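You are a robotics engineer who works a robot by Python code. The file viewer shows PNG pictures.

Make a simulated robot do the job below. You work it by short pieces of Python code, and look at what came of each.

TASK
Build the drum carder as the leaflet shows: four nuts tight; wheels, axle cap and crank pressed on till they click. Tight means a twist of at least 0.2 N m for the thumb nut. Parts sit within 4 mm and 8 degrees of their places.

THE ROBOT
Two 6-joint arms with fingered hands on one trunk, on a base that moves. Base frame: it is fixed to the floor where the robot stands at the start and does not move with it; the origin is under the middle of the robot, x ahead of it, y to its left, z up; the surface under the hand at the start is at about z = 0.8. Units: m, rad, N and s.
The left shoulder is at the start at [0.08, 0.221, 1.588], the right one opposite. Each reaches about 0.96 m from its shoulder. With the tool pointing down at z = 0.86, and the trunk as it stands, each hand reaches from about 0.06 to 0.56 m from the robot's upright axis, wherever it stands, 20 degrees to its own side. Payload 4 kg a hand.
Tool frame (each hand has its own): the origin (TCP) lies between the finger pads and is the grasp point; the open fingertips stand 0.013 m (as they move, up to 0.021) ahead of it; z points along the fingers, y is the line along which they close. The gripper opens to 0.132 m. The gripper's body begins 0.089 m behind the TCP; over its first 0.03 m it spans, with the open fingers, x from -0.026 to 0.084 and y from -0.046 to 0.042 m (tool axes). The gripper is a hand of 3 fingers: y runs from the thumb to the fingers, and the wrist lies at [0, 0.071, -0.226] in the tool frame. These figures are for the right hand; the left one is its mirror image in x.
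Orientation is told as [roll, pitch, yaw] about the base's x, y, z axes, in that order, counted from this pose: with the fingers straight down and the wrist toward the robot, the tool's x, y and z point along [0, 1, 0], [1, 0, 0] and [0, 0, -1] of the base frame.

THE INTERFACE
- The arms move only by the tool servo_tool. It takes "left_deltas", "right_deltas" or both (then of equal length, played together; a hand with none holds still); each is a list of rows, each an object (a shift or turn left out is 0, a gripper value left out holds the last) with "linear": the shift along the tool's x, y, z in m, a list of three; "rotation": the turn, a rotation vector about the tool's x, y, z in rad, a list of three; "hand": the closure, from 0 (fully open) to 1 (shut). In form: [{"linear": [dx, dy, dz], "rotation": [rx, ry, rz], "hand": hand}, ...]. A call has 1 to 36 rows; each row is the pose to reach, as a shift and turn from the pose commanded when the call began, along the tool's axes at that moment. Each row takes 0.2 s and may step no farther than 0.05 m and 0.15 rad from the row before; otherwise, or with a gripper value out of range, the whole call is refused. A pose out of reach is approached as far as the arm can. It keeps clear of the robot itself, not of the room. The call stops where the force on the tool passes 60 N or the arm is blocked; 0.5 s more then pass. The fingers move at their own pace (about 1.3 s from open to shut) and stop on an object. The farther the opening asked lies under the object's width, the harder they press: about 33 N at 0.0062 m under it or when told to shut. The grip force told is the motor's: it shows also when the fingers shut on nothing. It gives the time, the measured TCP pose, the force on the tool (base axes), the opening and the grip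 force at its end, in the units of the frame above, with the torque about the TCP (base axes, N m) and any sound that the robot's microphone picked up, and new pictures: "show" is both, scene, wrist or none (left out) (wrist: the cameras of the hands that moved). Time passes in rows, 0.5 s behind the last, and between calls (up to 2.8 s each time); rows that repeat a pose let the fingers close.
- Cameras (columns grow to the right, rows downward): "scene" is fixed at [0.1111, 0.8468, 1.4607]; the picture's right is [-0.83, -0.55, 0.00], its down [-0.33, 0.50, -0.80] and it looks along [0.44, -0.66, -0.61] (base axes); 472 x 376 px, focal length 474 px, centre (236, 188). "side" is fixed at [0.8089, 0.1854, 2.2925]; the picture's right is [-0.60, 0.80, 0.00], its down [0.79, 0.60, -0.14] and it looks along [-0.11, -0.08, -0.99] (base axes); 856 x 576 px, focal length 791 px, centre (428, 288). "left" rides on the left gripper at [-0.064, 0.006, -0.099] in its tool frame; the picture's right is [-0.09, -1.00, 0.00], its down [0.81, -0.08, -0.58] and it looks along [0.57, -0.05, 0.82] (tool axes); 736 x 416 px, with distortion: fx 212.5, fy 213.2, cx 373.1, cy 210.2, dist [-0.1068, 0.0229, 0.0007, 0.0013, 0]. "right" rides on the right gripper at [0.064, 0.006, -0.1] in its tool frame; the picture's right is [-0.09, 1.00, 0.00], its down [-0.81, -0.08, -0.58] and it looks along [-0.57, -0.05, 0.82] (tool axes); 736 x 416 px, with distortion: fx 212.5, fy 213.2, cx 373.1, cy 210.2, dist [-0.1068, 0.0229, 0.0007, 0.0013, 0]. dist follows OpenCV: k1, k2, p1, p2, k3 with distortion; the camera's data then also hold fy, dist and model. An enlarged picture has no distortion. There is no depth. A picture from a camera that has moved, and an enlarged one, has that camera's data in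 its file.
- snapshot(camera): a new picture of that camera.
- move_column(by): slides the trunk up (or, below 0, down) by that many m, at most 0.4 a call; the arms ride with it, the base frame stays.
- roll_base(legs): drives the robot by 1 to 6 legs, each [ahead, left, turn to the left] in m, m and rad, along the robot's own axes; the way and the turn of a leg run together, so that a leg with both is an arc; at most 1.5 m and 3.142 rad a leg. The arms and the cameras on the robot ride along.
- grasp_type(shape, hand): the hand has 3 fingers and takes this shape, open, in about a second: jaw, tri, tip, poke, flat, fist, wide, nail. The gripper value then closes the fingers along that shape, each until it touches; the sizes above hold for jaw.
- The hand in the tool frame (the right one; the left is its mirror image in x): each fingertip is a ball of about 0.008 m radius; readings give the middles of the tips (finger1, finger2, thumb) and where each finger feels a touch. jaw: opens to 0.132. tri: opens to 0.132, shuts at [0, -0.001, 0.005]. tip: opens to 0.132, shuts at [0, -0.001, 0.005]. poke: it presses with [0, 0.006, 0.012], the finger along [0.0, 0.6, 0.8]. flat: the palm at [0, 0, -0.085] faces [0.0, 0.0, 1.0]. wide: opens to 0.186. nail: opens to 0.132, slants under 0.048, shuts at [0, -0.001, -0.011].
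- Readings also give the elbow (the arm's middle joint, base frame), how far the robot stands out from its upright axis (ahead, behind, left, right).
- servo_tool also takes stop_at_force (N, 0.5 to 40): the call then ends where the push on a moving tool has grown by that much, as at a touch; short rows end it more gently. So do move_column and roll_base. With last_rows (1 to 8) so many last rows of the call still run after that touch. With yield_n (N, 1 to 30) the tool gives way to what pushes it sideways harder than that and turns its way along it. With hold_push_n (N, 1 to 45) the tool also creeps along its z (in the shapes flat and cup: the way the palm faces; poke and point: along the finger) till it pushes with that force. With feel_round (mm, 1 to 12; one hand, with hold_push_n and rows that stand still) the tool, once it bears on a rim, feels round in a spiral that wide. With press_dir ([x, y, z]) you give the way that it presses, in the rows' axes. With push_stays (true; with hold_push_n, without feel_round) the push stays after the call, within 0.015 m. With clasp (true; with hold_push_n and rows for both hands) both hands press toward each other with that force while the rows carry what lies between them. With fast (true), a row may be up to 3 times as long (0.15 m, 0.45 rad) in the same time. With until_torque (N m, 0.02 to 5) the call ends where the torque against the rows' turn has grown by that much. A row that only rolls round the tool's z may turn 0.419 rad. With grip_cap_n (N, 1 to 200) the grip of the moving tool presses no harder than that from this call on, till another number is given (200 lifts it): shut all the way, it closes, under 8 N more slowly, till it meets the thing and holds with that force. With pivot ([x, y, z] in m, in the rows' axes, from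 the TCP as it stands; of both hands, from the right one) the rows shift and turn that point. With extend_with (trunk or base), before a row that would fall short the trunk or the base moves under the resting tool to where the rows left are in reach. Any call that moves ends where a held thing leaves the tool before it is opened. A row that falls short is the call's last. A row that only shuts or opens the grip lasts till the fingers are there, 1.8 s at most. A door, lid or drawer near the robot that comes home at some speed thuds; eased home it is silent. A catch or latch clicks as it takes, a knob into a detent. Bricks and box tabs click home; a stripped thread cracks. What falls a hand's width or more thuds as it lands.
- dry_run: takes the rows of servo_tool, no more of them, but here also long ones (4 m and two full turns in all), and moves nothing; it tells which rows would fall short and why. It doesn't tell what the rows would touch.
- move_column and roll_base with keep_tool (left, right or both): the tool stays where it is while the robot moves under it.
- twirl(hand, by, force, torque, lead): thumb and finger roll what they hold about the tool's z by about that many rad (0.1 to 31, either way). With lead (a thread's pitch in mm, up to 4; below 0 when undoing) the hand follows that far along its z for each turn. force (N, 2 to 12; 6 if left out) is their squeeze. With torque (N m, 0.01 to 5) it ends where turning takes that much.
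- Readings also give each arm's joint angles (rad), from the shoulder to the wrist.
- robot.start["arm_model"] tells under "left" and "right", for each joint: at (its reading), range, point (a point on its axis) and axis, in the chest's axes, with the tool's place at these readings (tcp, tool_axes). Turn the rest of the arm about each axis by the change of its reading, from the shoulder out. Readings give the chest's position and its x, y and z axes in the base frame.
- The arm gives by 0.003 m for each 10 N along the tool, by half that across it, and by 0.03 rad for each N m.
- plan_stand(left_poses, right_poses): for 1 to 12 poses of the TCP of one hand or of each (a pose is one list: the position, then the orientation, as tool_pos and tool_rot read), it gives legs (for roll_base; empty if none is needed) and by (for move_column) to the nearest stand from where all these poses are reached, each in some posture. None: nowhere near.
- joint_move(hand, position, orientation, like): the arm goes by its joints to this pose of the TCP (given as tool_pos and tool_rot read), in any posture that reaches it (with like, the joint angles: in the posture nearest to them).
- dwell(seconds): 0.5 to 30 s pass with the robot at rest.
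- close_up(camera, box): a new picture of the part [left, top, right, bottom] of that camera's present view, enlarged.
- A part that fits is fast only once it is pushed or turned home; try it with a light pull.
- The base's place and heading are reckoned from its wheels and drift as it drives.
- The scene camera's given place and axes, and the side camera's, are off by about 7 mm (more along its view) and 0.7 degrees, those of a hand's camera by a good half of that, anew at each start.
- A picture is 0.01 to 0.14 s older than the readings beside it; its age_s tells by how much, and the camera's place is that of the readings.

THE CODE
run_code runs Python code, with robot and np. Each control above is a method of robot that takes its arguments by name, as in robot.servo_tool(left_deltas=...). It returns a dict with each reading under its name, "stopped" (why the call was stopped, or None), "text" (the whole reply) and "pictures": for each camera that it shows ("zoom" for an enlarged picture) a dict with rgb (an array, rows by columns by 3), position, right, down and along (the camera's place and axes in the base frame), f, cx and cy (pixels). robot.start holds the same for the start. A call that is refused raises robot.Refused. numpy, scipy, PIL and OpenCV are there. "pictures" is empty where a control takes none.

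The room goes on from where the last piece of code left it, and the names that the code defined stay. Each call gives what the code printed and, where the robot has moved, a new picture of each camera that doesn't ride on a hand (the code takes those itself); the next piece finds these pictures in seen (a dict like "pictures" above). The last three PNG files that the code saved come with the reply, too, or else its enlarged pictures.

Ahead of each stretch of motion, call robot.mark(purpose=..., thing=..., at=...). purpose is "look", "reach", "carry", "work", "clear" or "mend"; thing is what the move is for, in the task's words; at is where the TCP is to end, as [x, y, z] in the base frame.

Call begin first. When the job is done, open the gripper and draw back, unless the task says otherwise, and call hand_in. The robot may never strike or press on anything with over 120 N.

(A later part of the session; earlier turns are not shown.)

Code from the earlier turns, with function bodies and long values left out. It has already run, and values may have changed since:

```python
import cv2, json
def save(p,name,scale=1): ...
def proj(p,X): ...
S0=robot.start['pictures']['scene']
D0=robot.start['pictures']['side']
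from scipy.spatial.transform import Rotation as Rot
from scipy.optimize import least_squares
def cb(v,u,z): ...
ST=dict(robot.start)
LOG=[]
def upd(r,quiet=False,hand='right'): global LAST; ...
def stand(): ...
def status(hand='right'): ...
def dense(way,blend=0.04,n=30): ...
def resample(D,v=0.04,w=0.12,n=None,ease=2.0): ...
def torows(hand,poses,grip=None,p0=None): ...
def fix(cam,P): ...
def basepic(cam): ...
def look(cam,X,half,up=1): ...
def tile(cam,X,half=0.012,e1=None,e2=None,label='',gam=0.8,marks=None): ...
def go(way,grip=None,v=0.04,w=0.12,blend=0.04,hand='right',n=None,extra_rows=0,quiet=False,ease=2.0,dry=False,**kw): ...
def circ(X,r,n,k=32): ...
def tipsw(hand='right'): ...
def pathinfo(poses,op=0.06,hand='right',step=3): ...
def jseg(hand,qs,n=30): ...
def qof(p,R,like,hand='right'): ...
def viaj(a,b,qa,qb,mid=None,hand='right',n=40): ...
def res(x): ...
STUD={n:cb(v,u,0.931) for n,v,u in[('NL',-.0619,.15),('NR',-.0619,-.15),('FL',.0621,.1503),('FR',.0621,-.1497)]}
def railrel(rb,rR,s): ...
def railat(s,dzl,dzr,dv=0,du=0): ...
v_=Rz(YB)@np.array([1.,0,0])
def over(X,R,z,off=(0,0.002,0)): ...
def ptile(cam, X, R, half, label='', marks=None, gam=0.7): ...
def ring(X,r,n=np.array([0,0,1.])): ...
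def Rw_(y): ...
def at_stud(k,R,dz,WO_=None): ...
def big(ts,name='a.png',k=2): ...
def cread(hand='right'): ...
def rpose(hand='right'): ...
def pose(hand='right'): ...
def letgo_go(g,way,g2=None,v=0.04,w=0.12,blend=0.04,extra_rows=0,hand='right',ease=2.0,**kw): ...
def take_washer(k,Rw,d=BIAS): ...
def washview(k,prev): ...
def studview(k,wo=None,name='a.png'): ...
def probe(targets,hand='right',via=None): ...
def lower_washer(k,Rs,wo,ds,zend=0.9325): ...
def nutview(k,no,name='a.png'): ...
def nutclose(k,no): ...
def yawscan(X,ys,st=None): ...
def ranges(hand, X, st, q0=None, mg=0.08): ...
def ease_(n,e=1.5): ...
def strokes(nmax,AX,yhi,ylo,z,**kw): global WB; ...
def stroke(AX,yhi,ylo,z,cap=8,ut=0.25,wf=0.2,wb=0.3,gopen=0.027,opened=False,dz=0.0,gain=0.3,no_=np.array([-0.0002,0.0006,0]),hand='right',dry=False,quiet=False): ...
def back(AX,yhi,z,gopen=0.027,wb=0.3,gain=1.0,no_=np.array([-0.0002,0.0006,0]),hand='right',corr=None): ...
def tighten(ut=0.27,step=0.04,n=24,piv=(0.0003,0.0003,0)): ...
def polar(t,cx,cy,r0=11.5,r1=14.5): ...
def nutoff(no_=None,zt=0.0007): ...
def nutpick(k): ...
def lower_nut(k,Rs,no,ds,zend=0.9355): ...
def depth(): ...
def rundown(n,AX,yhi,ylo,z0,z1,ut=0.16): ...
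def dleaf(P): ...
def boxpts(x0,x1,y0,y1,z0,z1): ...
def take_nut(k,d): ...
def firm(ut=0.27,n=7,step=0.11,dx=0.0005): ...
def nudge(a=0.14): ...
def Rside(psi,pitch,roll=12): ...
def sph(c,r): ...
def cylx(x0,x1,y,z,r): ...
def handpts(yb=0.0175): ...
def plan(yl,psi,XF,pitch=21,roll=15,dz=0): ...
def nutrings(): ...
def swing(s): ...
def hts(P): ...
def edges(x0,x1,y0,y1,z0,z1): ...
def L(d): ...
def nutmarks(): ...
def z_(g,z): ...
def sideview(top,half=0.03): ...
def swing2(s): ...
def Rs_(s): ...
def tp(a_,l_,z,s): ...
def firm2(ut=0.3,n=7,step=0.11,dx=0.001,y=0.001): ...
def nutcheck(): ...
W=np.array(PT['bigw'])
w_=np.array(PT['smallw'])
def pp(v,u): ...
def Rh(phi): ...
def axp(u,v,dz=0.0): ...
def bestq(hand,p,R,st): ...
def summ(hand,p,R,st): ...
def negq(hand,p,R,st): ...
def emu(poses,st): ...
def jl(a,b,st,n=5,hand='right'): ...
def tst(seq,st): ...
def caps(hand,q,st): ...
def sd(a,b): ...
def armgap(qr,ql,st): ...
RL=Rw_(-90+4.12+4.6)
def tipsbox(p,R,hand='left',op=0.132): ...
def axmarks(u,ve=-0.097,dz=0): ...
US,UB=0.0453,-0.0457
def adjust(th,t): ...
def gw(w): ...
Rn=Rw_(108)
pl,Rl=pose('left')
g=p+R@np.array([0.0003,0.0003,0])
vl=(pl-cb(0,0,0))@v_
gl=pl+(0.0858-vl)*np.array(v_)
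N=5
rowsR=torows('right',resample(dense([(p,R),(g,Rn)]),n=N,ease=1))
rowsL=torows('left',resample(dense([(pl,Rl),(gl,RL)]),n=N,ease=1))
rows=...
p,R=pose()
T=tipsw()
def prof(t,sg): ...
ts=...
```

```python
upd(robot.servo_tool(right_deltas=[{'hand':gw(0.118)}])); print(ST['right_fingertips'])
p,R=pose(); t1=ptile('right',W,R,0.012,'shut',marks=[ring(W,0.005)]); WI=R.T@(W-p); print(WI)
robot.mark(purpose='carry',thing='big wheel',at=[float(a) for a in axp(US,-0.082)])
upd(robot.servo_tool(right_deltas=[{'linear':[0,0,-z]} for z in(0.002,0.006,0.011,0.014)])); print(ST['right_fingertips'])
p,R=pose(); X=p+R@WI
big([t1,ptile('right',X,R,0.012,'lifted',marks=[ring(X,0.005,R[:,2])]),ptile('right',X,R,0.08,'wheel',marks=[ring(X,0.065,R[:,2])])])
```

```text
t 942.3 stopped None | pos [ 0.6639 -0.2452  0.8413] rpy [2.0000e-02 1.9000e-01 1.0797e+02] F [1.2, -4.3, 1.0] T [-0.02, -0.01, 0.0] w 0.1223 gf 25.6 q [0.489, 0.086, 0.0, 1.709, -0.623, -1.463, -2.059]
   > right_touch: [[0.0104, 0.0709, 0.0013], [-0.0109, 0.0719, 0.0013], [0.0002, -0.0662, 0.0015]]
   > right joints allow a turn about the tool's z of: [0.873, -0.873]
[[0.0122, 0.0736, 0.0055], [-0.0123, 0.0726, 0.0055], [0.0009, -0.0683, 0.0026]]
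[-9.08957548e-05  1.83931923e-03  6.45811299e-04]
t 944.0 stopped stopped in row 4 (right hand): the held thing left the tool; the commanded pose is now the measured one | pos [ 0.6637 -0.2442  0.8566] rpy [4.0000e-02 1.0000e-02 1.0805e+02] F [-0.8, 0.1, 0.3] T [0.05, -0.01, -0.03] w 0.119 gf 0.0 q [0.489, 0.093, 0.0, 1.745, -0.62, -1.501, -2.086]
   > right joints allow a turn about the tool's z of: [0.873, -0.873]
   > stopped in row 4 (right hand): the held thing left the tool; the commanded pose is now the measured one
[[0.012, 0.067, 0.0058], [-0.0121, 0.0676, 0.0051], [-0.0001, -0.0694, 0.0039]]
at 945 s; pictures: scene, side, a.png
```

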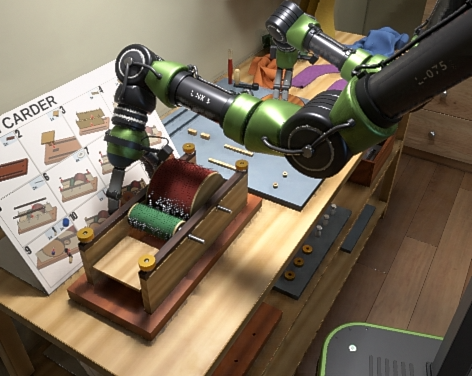

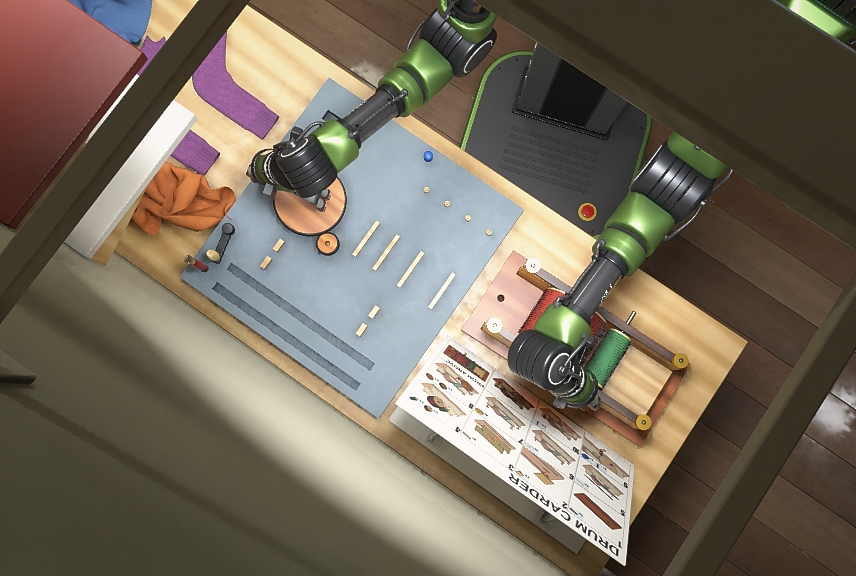

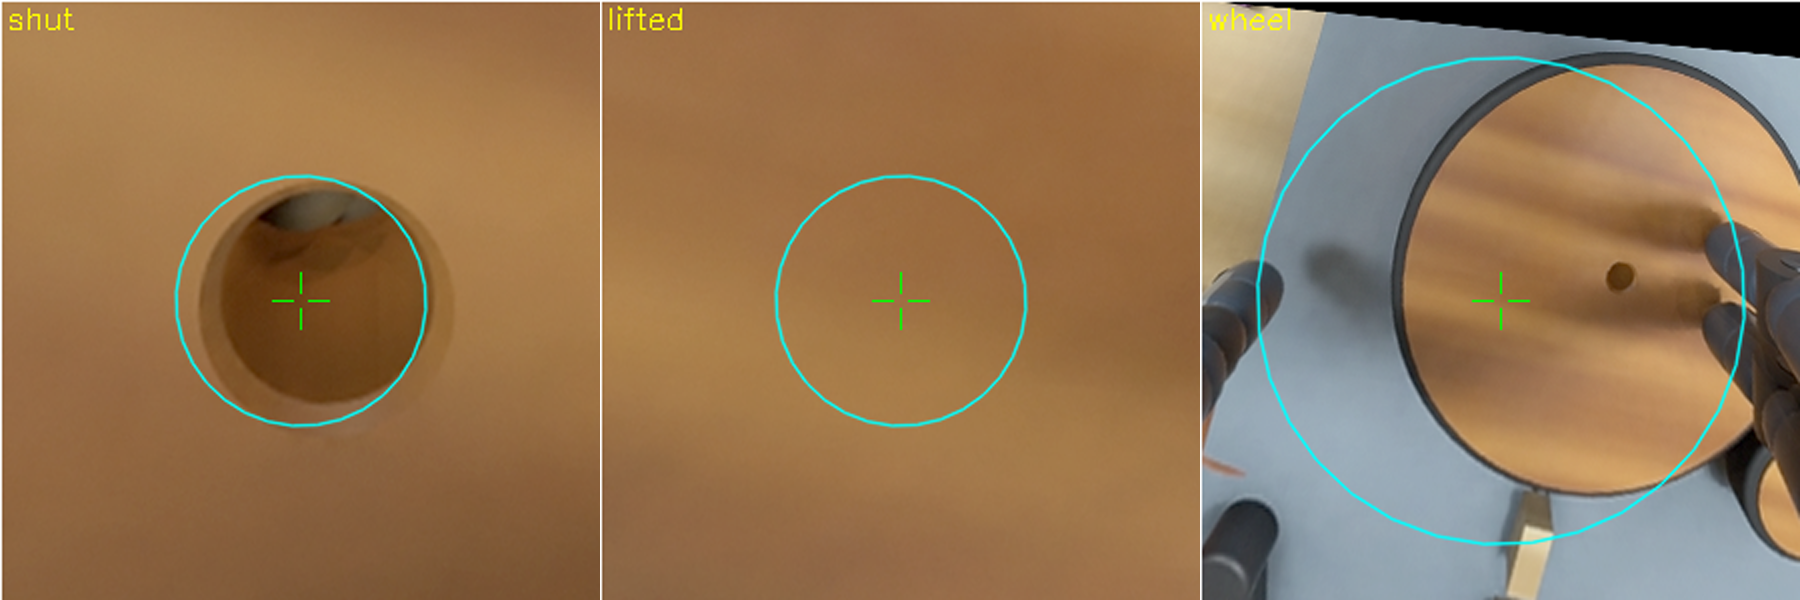

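```python
robot.mark(purpose='mend',thing='big wheel',at=[0.65,-0.21,0.83])
X=np.array([0.648,-0.21,0.835])
big([tile('side',X,0.11,label='side',marks=[ring(W,0.006),ring(w_,0.018)]),tile('right',X,0.11,label='right',marks=[ring(W,0.006),ring(w_,0.018)])],k=3)
save(cv2.resize(basepic('right')['rgb'],None,fx=2,fy=2,interpolation=cv2.INTER_CUBIC),'b.png')
```

```text
at 945 s; pictures: a.png, b.png
```

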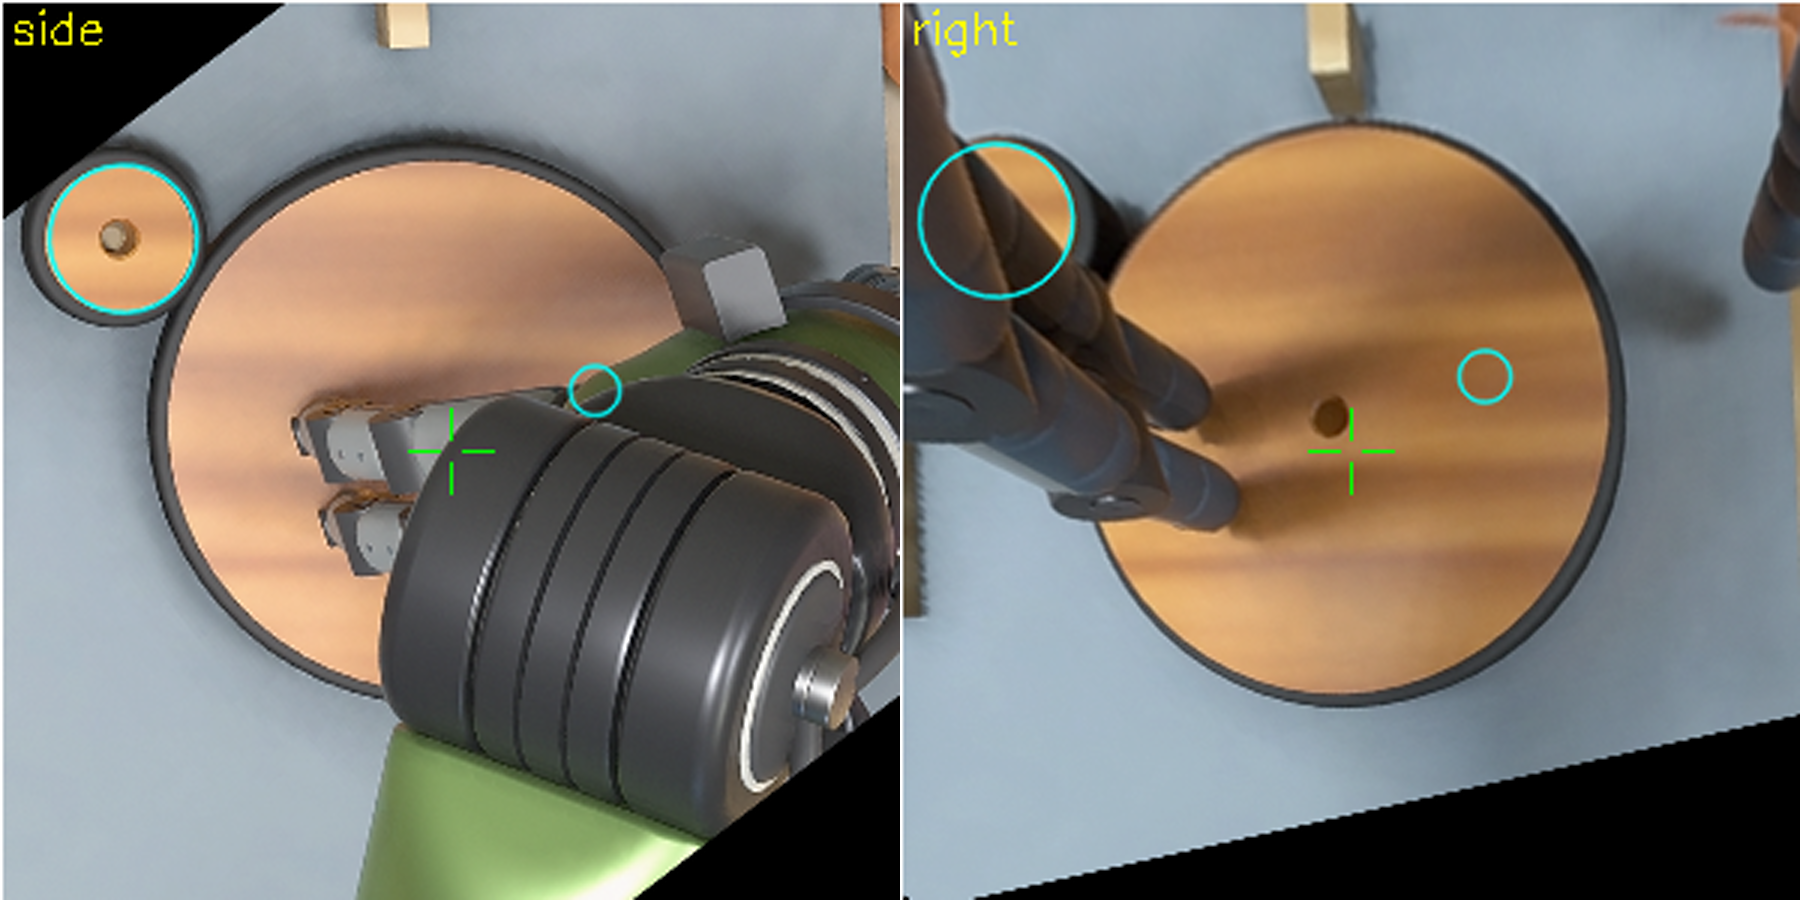

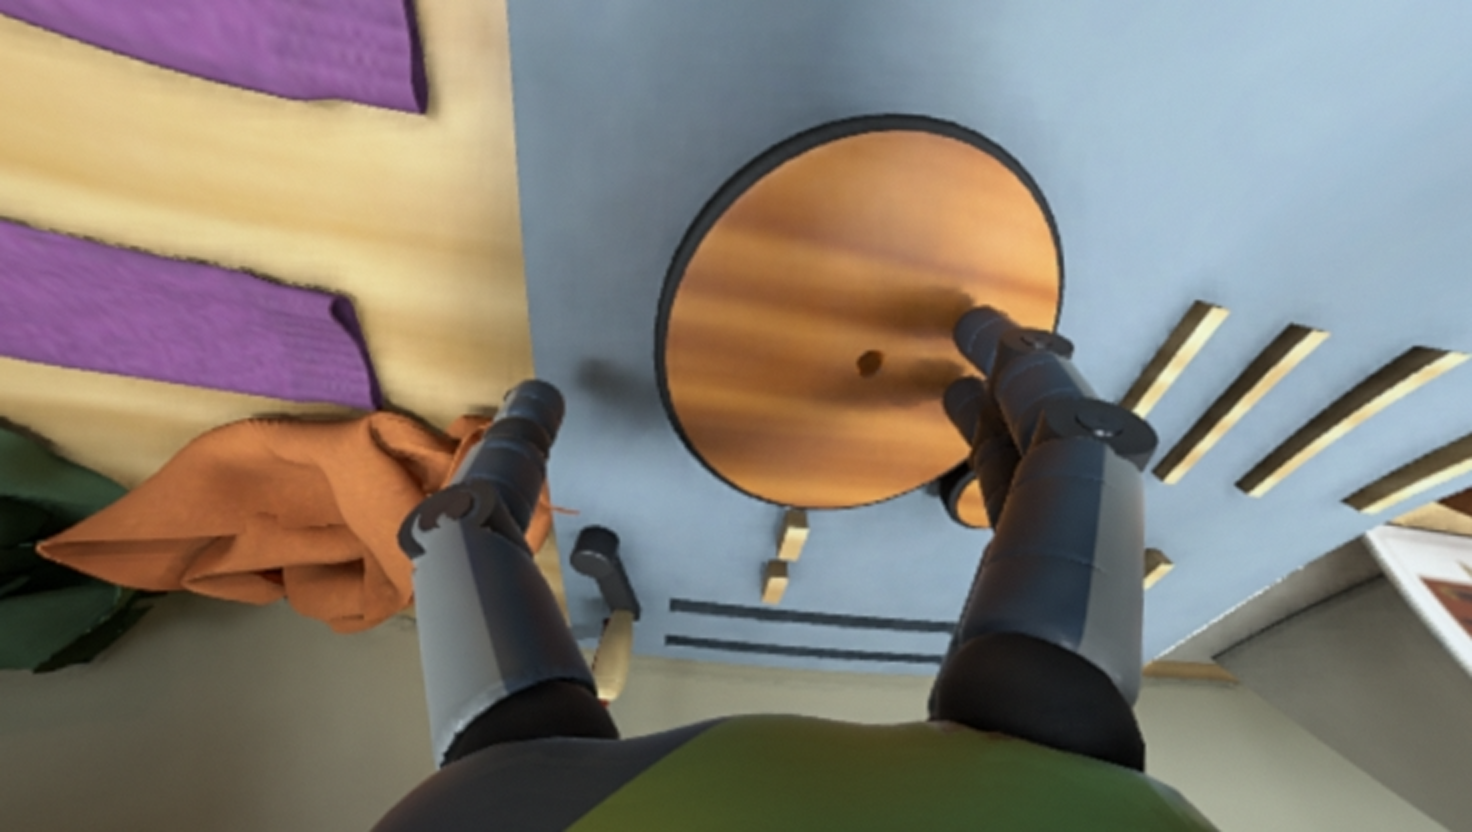

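```python
import re
last=None
for t in LOG:
    g=lambda k:(re.search(r'^'+k+r': (.*)$',t,re.M) or [0,None])[1]
    for h in('right','left'):
        w=g(h+'_grip_width'); f=g(h+'_gripper_force')
        if w and float(w)>0.04 and float(f)>3:
            print(g('time_s'),h,g(h+'_shape'),'w',w,'f',f,g(h+'_fingertips'),g(h+'_touch'))
```

```text
14.4 right jaw w 0.0924 f 19.5 [[0.0119, 0.0545, 0.005], [-0.0124, 0.0533, 0.0059], [-0.0001, -0.054, 0.004]] [[0.0116, 0.0509, -0.0008], [-0.012, 0.0507, -0.0009], [-0.0007, -0.0488, -0.0007]]
18.5 right jaw w 0.0815 f 20.1 [[0.0123, 0.0487, 0.0054], [-0.0121, 0.0495, 0.0056], [0.0004, -0.0494, 0.0044]] [[0.0121, 0.0537, -0.0182], [-0.0114, 0.0537, -0.0201], [0.0, -0.0455, -0.0043]]
21.2 right jaw w 0.0815 f 19.7 [[0.0123, 0.0487, 0.0054], [-0.0121, 0.0495, 0.0056], [0.0004, -0.0494, 0.0044]] [[0.0112, 0.0531, -0.0189], [-0.0104, 0.0528, -0.019], [0.0002, -0.0466, -0.0037]]
23.0 right jaw w 0.0815 f 20.1 [[0.0123, 0.0487, 0.0054], [-0.0121, 0.0495, 0.0056], [0.0004, -0.0494, 0.0044]] [[0.0115, 0.0531, -0.0198], [-0.012, 0.0532, -0.0193], [0.0003, -0.0463, -0.0042]]
25.0 right jaw w 0.081 f 20.6 [[0.0118, 0.0476, 0.0048], [-0.012, 0.0478, 0.0043], [0.0002, -0.051, 0.0045]] [[0.0117, 0.0524, -0.0191], [-0.0122, 0.0521, -0.0186], [-0.0003, -0.047, -0.0052]]
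90.8 right jaw w 0.0477 f 15.8 [[0.0126, 0.031, 0.0047], [-0.0115, 0.0313, 0.0048], [0.0006, -0.0323, 0.0036]] [[0.0122, 0.0251, 0.0049], [-0.0122, 0.0252, 0.0049], [-0.0001, -0.027, 0.0046]]
105.3 right jaw w 0.0943 f 30.2 [[0.012, 0.0569, 0.0058], [-0.0124, 0.0568, 0.0057], [0.0006, -0.0546, 0.0042]] [[0.0122, 0.0528, 0.0056], [-0.0121, 0.0524, 0.0063], [0.0003, -0.0482, 0.0042]]
106.6 right jaw w 0.0936 f 30.0 [[0.012, 0.0569, 0.0058], [-0.0124, 0.0568, 0.0057], [0.0006, -0.0546, 0.0042]] [[0.0123, 0.0521, 0.0055], [-0.0124, 0.0526, 0.0057], [0.0001, -0.0476, 0.0037]]
112.2 right jaw w 0.0932 f 30.1 [[0.012, 0.0569, 0.0058], [-0.0124, 0.0568, 0.0057], [-0.0005, -0.0534, 0.0036]] [[0.0128, 0.0521, 0.0065], [-0.0119, 0.0515, 0.0055], [-0.0005, -0.0474, 0.0046]]
114.2 right jaw w 0.0931 f 29.6 [[0.012, 0.0569, 0.0058], [-0.0124, 0.0568, 0.0057], [-0.0005, -0.0534, 0.0036]] [[0.0121, 0.0519, 0.0058], [-0.0115, 0.0515, 0.0068], [-0.0002, -0.0478, 0.0035]]
122.3 right jaw w 0.0943 f 32.8 [[0.012, 0.0549, 0.0053], [-0.0121, 0.0557, 0.0058], [0.0006, -0.0551, 0.0037]] [[0.0108, 0.0506, 0.0052], [-0.0118, 0.0512, 0.0058], [-0.0005, -0.049, 0.004]]
126.7 right jaw w 0.0938 f 32.5 [[0.012, 0.0549, 0.0053], [-0.0121, 0.0557, 0.0058], [0.0006, -0.0551, 0.0037]] [[0.012, 0.0507, 0.005], [-0.0122, 0.0511, 0.006], [-0.0001, -0.0492, 0.0046]]
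128.8 right jaw w 0.0938 f 33.0 [[0.012, 0.0549, 0.0053], [-0.0121, 0.0557, 0.0058], [0.0006, -0.0551, 0.0037]] [[0.0116, 0.0513, 0.0045], [-0.0116, 0.0521, 0.0055], [0.0004, -0.0489, 0.0042]]
130.4 right jaw w 0.0938 f 33.5 [[0.012, 0.0549, 0.0053], [-0.0121, 0.0557, 0.0058], [0.0006, -0.0551, 0.0037]] [[0.0109, 0.051, 0.0056], [-0.0115, 0.0508, 0.0048], [0.0004, -0.0492, 0.0034]]
130.9 right jaw w 0.0937 f 33.0 [[0.0125, 0.055, 0.005], [-0.0121, 0.0557, 0.0058], [0.0006, -0.0551, 0.0037]] [[0.0121, 0.0511, 0.005], [-0.0129, 0.0508, 0.0046], [-0.0001, -0.0496, 0.005]]
941.0 right wide w 0.1271 f 5.9 [[0.012, 0.0746, 0.0046], [-0.0124, 0.074, 0.0047], [0.0001, -0.0713, 0.0045]] [[0.0105, 0.0696, 0.0018], [-0.0111, 0.0704, 0.0011], [0.0, -0.0665, 0.0007]]
942.3 right wide w 0.1223 f 25.6 [[0.0122, 0.0736, 0.0055], [-0.0123, 0.0726, 0.0055], [0.0009, -0.0683, 0.0026]] [[0.0104, 0.0709, 0.0013], [-0.0109, 0.0719, 0.0013], [0.0002, -0.0662, 0.0015]]
at 945 s; pictures: none, as the robot has not moved
```

```python
def edgepts(cam,C,n,r,dr=0.005,half=None,N=120,sign=1):
    Z=look(cam,C,half or r*1.25); im=Z['rgb'].astype(np.float32); g=cv2.GaussianBlur(im[...,0]-0.5*im[...,2],(0,0),1.0)
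    e1=np.cross(n,[0.3,0.5,0.81]); e1/=np.linalg.norm(e1); e2=np.cross(n,e1); out=[]
    rr=np.linspace(r-dr,r+dr,61)
    for a in np.linspace(0,2*np.pi,N,endpoint=False):
        d=np.cos(a)*e1+np.sin(a)*e2; P=C+rr[:,None]*d; uv=proj(Z,P)-.5
        if uv.min()<2 or (uv[:,0]>g.shape[1]-3).any() or (uv[:,1]>g.shape[0]-3).any(): continue
        s=cv2.remap(g,uv[None,:,0].astype(np.float32),uv[None,:,1].astype(np.float32),cv2.INTER_LINEAR)[0]
        ds=-(s[4:]-s[:-4]); k=int(ds.argmax())
        if ds[k]>12 and s[:max(k-3,1)].min()>45: 
            w=np.clip(ds-0.5*ds[k],0,None)*(np.abs(np.arange(len(ds))-k)<6); kk=(w*np.arange(len(ds))).sum()/w.sum()+2
            X=C+(rr[0]+kk*(rr[1]-rr[0]))*d; out.append((Z['position'],(X-Z['position'])/np.linalg.norm(X-Z['position'])))
    return out
def fitcircle(cams,C,n,r,dr=0.005,it=3,fixn=False):
    C=np.array(C,float); n=np.array(n,float); n/=np.linalg.norm(n)
    for i in range(it):
        E=[e for c in cams for e in edgepts(c,C,n,r,dr if i==0 else min(dr,0.003))]
        O=np.array([e[0] for e in E]); D=np.array([e[1] for e in E]); e1=np.cross(n,[0.3,0.5,0.81]); e1/=np.linalg.norm(e1); e2=np.cross(n,e1)
        def res(x):
            c=C+x[:3]; m=n+(0 if fixn else x[3]*e1+x[4]*e2); m=m/np.linalg.norm(m); t=((c-O)@m)/(D@m); return np.append((np.linalg.norm(O+t[:,None]*D-c,axis=1)-r)*1e3,x[3:]*0.1)
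        s=least_squares(res,np.zeros(5),loss='soft_l1',f_scale=0.15,x_scale=[1e-3]*3+[0.01]*2)
        C=C+s.x[:3]; n=n+(0 if fixn else s.x[3]*e1+s.x[4]*e2); n/=np.linalg.norm(n)
    print(cams,'C',np.round(C,4),'n',np.round(n,4),'pts',len(E),'med res',np.round(np.median(np.abs(s.fun)),3)); return C,n
n0=np.array([-0.03,0.155,0.987])
C1,n1=fitcircle(['side','right'],[0.656,-0.206,0.840],n0,0.065,dr=0.006)
C2,n2=fitcircle(['right'],C1,n1,0.065)
print('tilt',np.degrees(np.arccos(n1[2])),'low azimuth',np.degrees(np.arctan2(n1[1],n1[0])))
m=[ring(C1,0.065,n1),ring(C1-n1*0.002,0.069,n1),ring(C1-n1*0.010,0.069,n1),ring(C1,0.005,n1)]
big([tile('side',C1,0.08,marks=m),tile('right',C1,0.08,marks=m)],k=3)
```

```text
['side', 'right'] C [ 0.6543 -0.2061  0.8405] n [-0.034   0.128   0.9912] pts 182 med res 0.221
['right'] C [ 0.6541 -0.2072  0.8407] n [-0.0334  0.1106  0.9933] pts 104 med res 0.043
tilt 7.607413239674167 low azimuth 104.86016008690837
at 947 s; pictures: a.png
```

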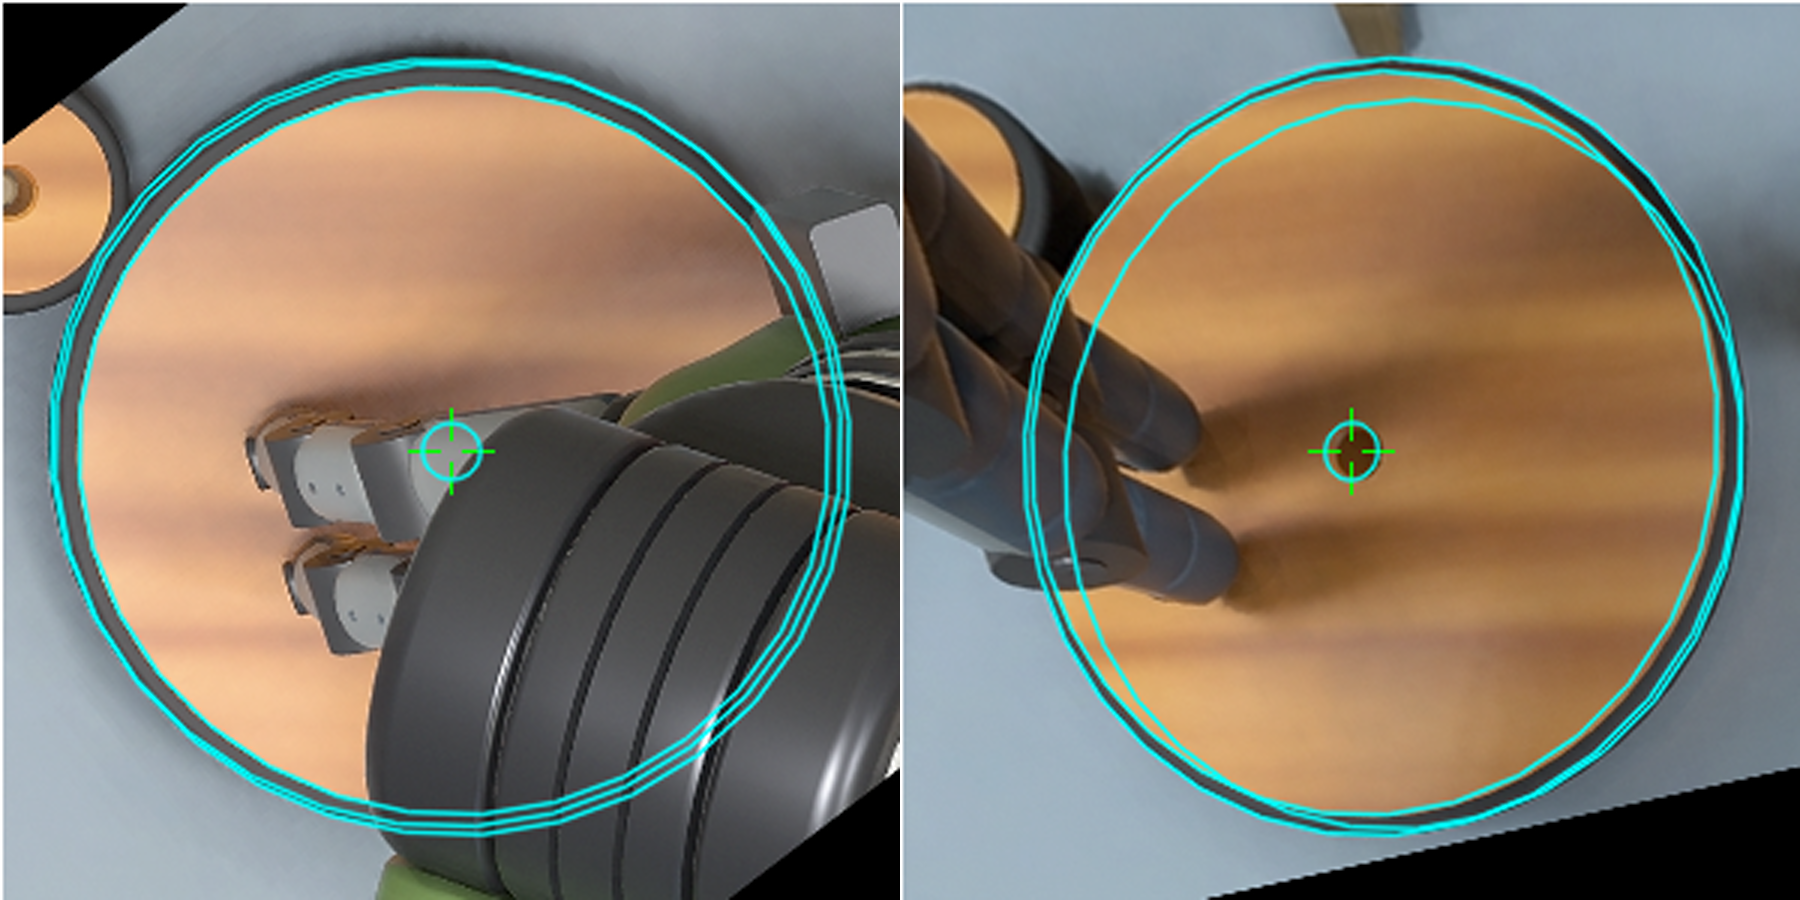

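```python
Cw=np.array([0.6542,-0.2070,0.8406]); nw=np.array([-0.0335,0.118,0.992]); nw/=np.linalg.norm(nw)
def Rt(yaw,n):
    ax=np.cross([0,0,1.],n); return Rot.from_rotvec(ax/np.linalg.norm(ax)*np.arccos(n[2])).as_matrix()@Rw_(yaw)
for yaw in list(range(-30,40,15))+list(range(120,200,10)):
    Rr=Rt(yaw,nw); out=[]
    for ch in(1.40,1.47,1.53):
        b=negq('right',Cw,Rr,(*stand()[:3],ch)); out.append('--' if b is None else 'm%.2f q6 %.2f q7 %.2f'%(b[1],b[0][5],b[0][6]))
    f=Cw+Rr@np.array([0,0.077,0]); t=Cw+Rr@np.array([0,-0.077,0])
    print(yaw,'rim top over mat f %.1f th %.1f'%((f[2]-0.8172)*1e3,(t[2]-0.8172)*1e3),out,'to small wheel',round(np.linalg.norm((Cw+Rr@np.array([0,0.085,0])-w_)[:2]),3))
```

```text
-30 rim top over mat f 30.2 th 16.6 ['m-0.33 q6 -2.34 q7 0.43', 'm-0.12 q6 -2.13 q7 0.39', 'm0.08 q6 -1.93 q7 0.36'] to small wheel 0.123
-15 rim top over mat f 28.2 th 18.6 ['m-0.36 q6 -2.37 q7 0.12', 'm-0.15 q6 -2.16 q7 0.13', 'm0.05 q6 -1.95 q7 0.13'] to small wheel 0.106
0 rim top over mat f 26.0 th 20.8 ['m-0.36 q6 -2.36 q7 -0.20', 'm-0.15 q6 -2.16 q7 -0.14', 'm0.05 q6 -1.95 q7 -0.10'] to small wheel 0.087
15 rim top over mat f 23.5 th 23.3 ['m-0.31 q6 -2.32 q7 -0.51', 'm-0.12 q6 -2.12 q7 -0.40', 'm0.08 q6 -1.93 q7 -0.32'] to small wheel 0.067
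30 rim top over mat f 21.1 th 25.7 ['m-0.23 q6 -2.23 q7 -0.79', 'm-0.05 q6 -2.06 q7 -0.65', 'm0.13 q6 -1.88 q7 -0.55'] to small wheel 0.045
120 rim top over mat f 14.2 th 32.6 ['m0.64 q6 -1.36 q7 -2.11', 'm0.79 q6 -1.21 q7 -1.96', 'm0.92 q6 -1.08 q7 -1.82'] to small wheel 0.089
130 rim top over mat f 14.8 th 32.0 ['m0.73 q6 -1.26 q7 -2.28', 'm0.86 q6 -1.10 q7 -2.14', 'm1.00 q6 -0.97 q7 -2.00'] to small wheel 0.102
140 rim top over mat f 15.6 th 31.2 ['m0.54 q6 -1.18 q7 -2.46', 'm0.66 q6 -1.00 q7 -2.34', 'm0.80 q6 -0.86 q7 -2.20'] to small wheel 0.114
150 rim top over mat f 16.6 th 30.2 ['m0.33 q6 -1.10 q7 -2.67', 'm0.44 q6 -0.92 q7 -2.57', 'm0.55 q6 -0.76 q7 -2.45'] to small wheel 0.125
160 rim top over mat f 17.9 th 28.9 ['m0.11 q6 -1.06 q7 -2.89', 'm0.18 q6 -0.86 q7 -2.82', 'm0.27 q6 -0.69 q7 -2.74'] to small wheel 0.135
170 rim top over mat f 19.3 th 27.5 ['m-0.13 q6 -1.04 q7 -3.13', 'm-0.10 q6 -0.84 q7 -3.10', 'm-0.06 q6 -0.66 q7 -3.06'] to small wheel 0.145
180 rim top over mat f 20.8 th 26.0 ['m0.09 q6 -1.05 q7 2.91', 'm0.10 q6 -0.85 q7 2.90', 'm0.11 q6 -0.67 q7 2.89'] to small wheel 0.153
190 rim top over mat f 22.4 th 24.4 ['m0.32 q6 -1.10 q7 2.69', 'm0.36 q6 -0.90 q7 2.64', 'm0.42 q6 -0.73 q7 2.58'] to small wheel 0.16
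at 947 s; pictures: none, as the robot has not moved
```

```python
p,R=pose(); Rg=Rt(157,nw); h=Cw+nw*0.022-Rg@np.array([0,0.0015,0])
go([(p+[0,0,0.016],R),(h+nw*0.008,Rt(150,nw)),(h,Rg)],grip=gw(0.156),v=0.015,w=0.12,blend=0.008); print(ST['right_fingertips'])
C2,n2=fitcircle(['right'],Cw,nw,0.065); p,R=pose(); print('in tool',R.T@(C2-p),R.T@n2)
m=[ring(C2,0.065,n2),ring(C2-n2*0.002,0.069,n2),ring(C2-n2*0.010,0.069,n2),ring(C2,0.005,n2)]
big([tile('side',C2,0.11,marks=m),tile('right',C2,0.09,marks=m)],k=3)
```

```text
IK: lim margin 0.16, maxstep 0.10, end q [ 0.45 -0.07  0.    1.92 -0.31 -1.13 -2.84] min|q6| 1.13
t 949.3 stopped None | pos [ 0.6562 -0.2048  0.8629] rpy [  5.55   4.43 157.4 ] F [-0.4, -0.7, 0.7] T [0.0, 0.0, 0.0] w 0.1544 gf 0.0 q [0.44, -0.07, 0.0, 1.925, -0.318, -1.136, -2.84]
   > right joints allow a turn about the tool's z of: [1.571, 0.0]
[[0.0117, 0.0861, -0.0023], [-0.0122, 0.0851, -0.0022], [0.0001, -0.0869, -0.0025]]
['right'] C [ 0.6551 -0.2062  0.8408] n [-0.034   0.1138  0.9929] pts 120 med res 0.036
in tool [-0.00042747  0.00223286  0.02211886] [ 0.00478658 -0.00176239 -0.99998699]
at 949 s; pictures: scene, side, a.png
```

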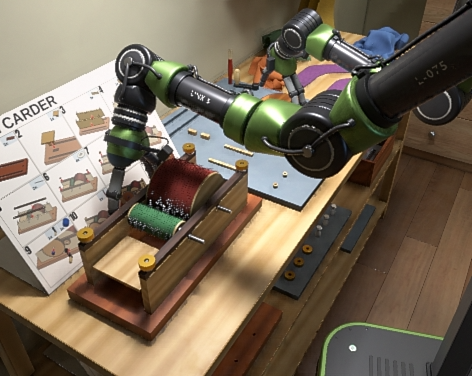

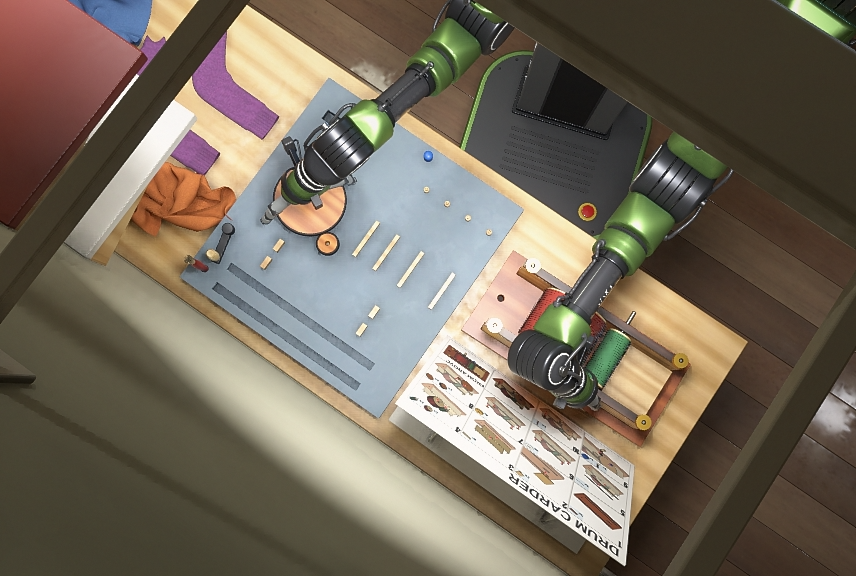

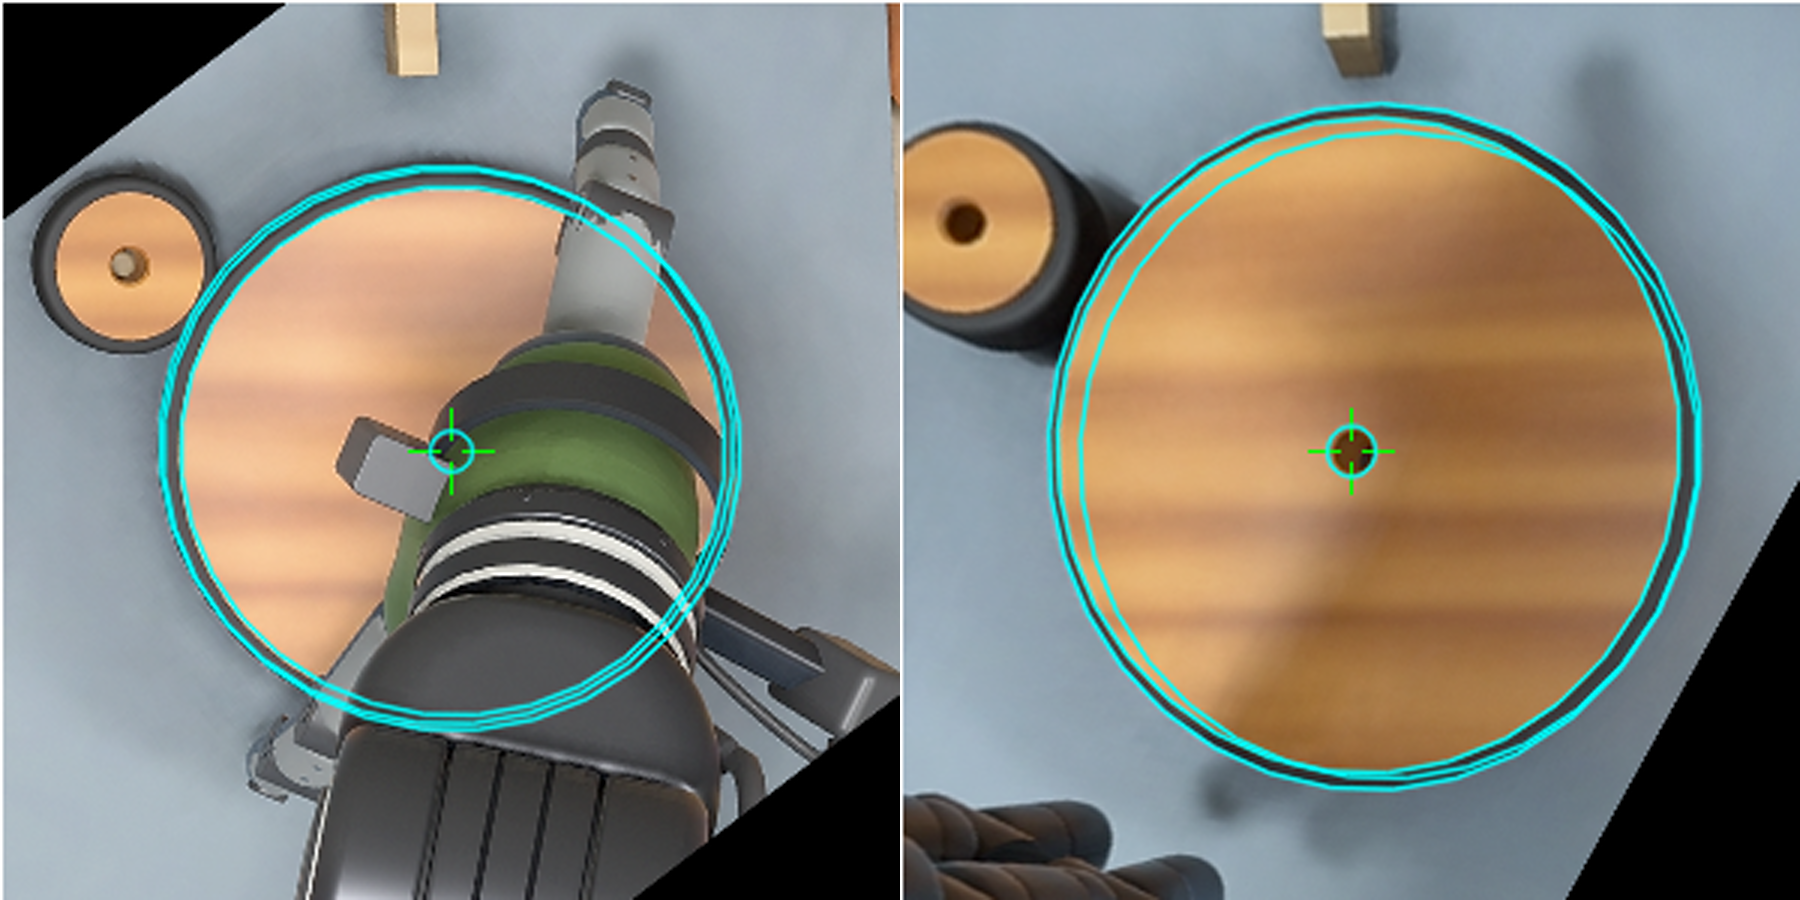

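```python
p,R=pose(); d=np.array([-0.0004,0.0005,0.0221+0.0030])
rows=[{'linear':[float(a) for a in d*s],'hand':gw(0.150)} for s in(0.2,0.5,0.75,0.92,1.0)]
upd(robot.servo_tool(right_deltas=rows,stop_at_force=2.5))
C2,n2=fitcircle(['right'],C2,n2,0.065,it=2); p,R=pose(); print('in tool',R.T@(C2-p),R.T@n2,ST['right_fingertips'])
upd(robot.servo_tool(right_deltas=[{'hand':gw(0.122)}],grip_cap_n=10)); print(ST['right_fingertips'])
C2,n2=fitcircle(['right'],C2,n2,0.065,it=2); p,R=pose(); print('in tool',R.T@(C2-p),R.T@n2); T=tipsw(); cp=fix('right',basepic('right'))['position']
big([tile('right',T[0],0.025,e1='v',marks=[circ(T[0],0.008,T[0]-cp)]),tile('right',T[2],0.025,e1='v',marks=[circ(T[2],0.008,T[2]-cp)]),tile('side',T[2],0.025,marks=[circ(T[2],0.008,T[2]-D0['position'])])])
```

```text
t 950.9 stopped None | pos [ 0.657  -0.2061  0.8363] rpy [  5.53   4.48 157.33] F [-0.1, 0.2, -0.3] T [0.01, -0.02, -0.01] w 0.1475 gf 0.1 q [0.445, -0.077, 0.0, 1.859, -0.325, -1.063, -2.817]
   > right joints allow a turn about the tool's z of: [1.745, 0.0]
['right'] C [ 0.6553 -0.2058  0.8396] n [-0.0336  0.115   0.9928] pts 120 med res 0.041
in tool [ 0.00069876  0.00141006 -0.0034264 ] [ 0.00313058 -0.00244896 -0.9999921 ] [[0.0118, 0.0836, -0.0001], [-0.012, 0.0828, -0.0004], [-0.0003, -0.0847, -0.0015]]
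t 952.2 stopped None | pos [ 0.6571 -0.2061  0.8365] rpy [  5.52   4.56 157.32] F [-0.6, 0.1, 1.2] T [-0.07, -0.04, 0.04] w 0.1237 gf 8.2 q [0.445, -0.079, 0.0, 1.859, -0.325, -1.061, -2.817]
   > right_touch: [[0.0109, 0.0678, 0.001], [-0.0109, 0.0683, 0.0026], [0.0004, -0.0692, 0.0023]]
   > right joints allow a turn about the tool's z of: [1.745, 0.0]
[[0.0126, 0.0708, 0.0055], [-0.0116, 0.0704, 0.0049], [-0.0001, -0.0722, 0.0035]]
['right'] C [ 0.6568 -0.2071  0.84  ] n [0.0383 0.1189 0.9922] pts 112 med res 0.05
in tool [ 0.00130325 -0.00034069 -0.00335922] [-0.02861584 -0.06848165 -0.99724189]
at 952 s; pictures: scene, side, a.png
```

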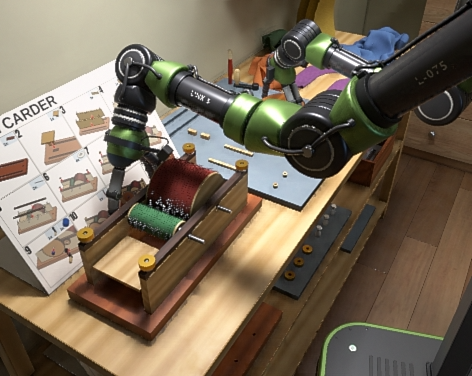

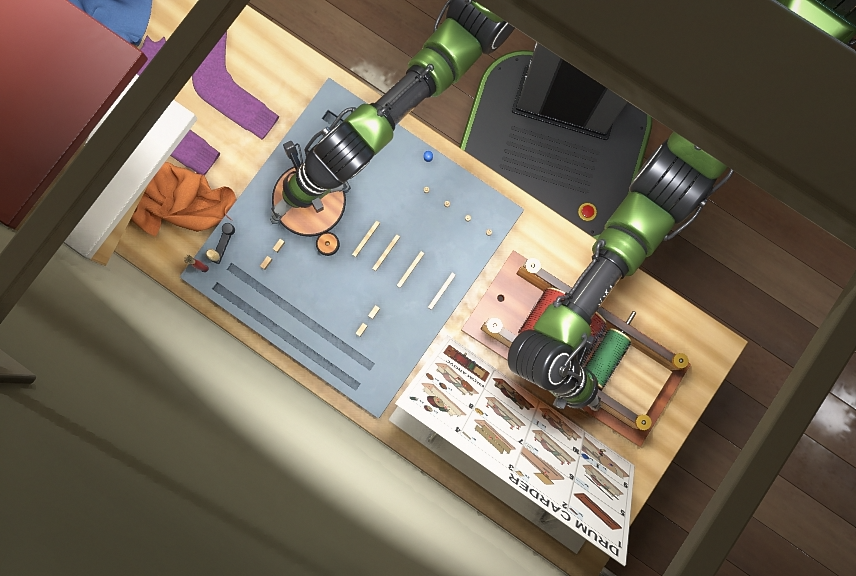

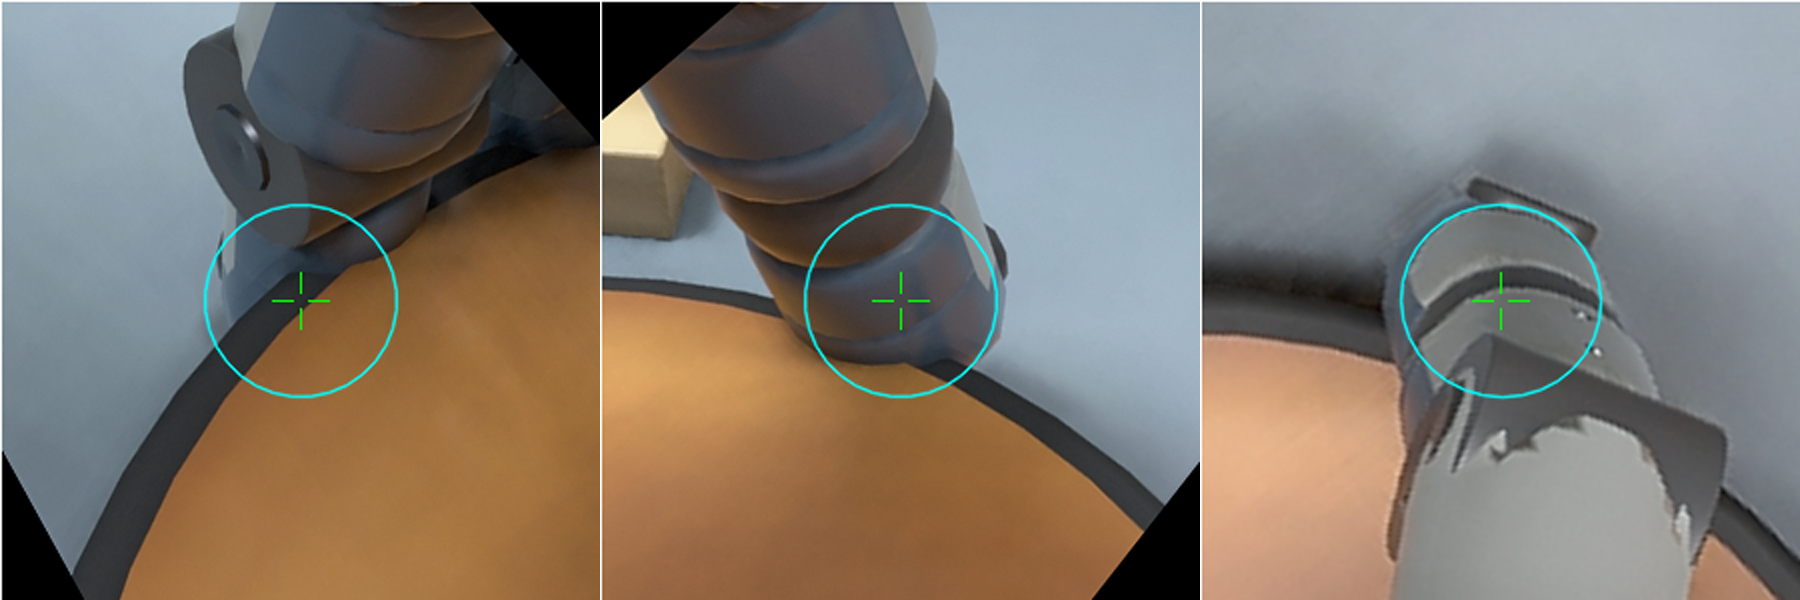

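```python
rvv=np.array([-0.066,0.022,0])
upd(robot.servo_tool(right_deltas=[{'rotation':[float(a) for a in rvv*s]} for s in(0.2,0.45,0.7,0.9,1.0)],pivot=[0,0.0706,0.005],stop_at_force=14)); print(ST['right_fingertips'])
def wheelfit(r=0.065,dr=0.006):
    global C2,n2
    C2,n2=fitcircle(['right'],C2,n2,r,dr=dr,it=3); p,R=pose(); c,n=R.T@(C2-p),R.T@n2
    zt=lambda x,y:c[2]-(n[0]*(x-c[0])+n[1]*(y-c[1]))/n[2]
    ft=ST['right_fingertips']; print('in tool',np.round(c,4),np.round(n,4),'ball depth f1,f2,th',[round(1e3*(t[2]-zt(t[0],t[1])),1) for t in ft]); return c,n
c_,n_=wheelfit(); T=tipsw(); cp=fix('right',basepic('right'))['position']
big([tile('right',T[0],0.025,e1='v',marks=[circ(T[0],0.008,T[0]-cp)]),tile('right',T[2],0.025,e1='v',marks=[circ(T[2],0.008,T[2]-cp)]),tile('side',T[2],0.025,marks=[circ(T[2],0.008,T[2]-D0['position'])])])
```

```text
t 953.9 stopped None | pos [ 0.6581 -0.2083  0.8325] rpy [  6.71   1.25 157.1 ] F [1.1, 0.4, 2.1] T [-0.05, -0.05, 0.01] w 0.1229 gf 6.1 q [0.443, -0.038, 0.0, 1.819, -0.321, -1.122, -2.833]
   > right_touch: [[0.0117, 0.0683, -0.0021], [-0.0111, 0.0683, -0.0015], [-0.0001, -0.069, -0.0041]]
   > right joints allow a turn about the tool's z of: [1.571, 0.0]
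[[0.0119, 0.0718, 0.0037], [-0.0116, 0.0704, 0.0049], [0.0001, -0.0742, 0.0031]]
['right'] C [ 0.6581 -0.2092  0.8404] n [0.0774 0.1114 0.9908] pts 110 med res 0.046
in tool [ 0.0017 -0.0005 -0.0077] [-0.0161 -0.0495 -0.9986] ball depth f1,f2,th [np.float64(15.2), np.float64(15.9), np.float64(7.2)]
at 954 s; pictures: scene, side, a.png
```

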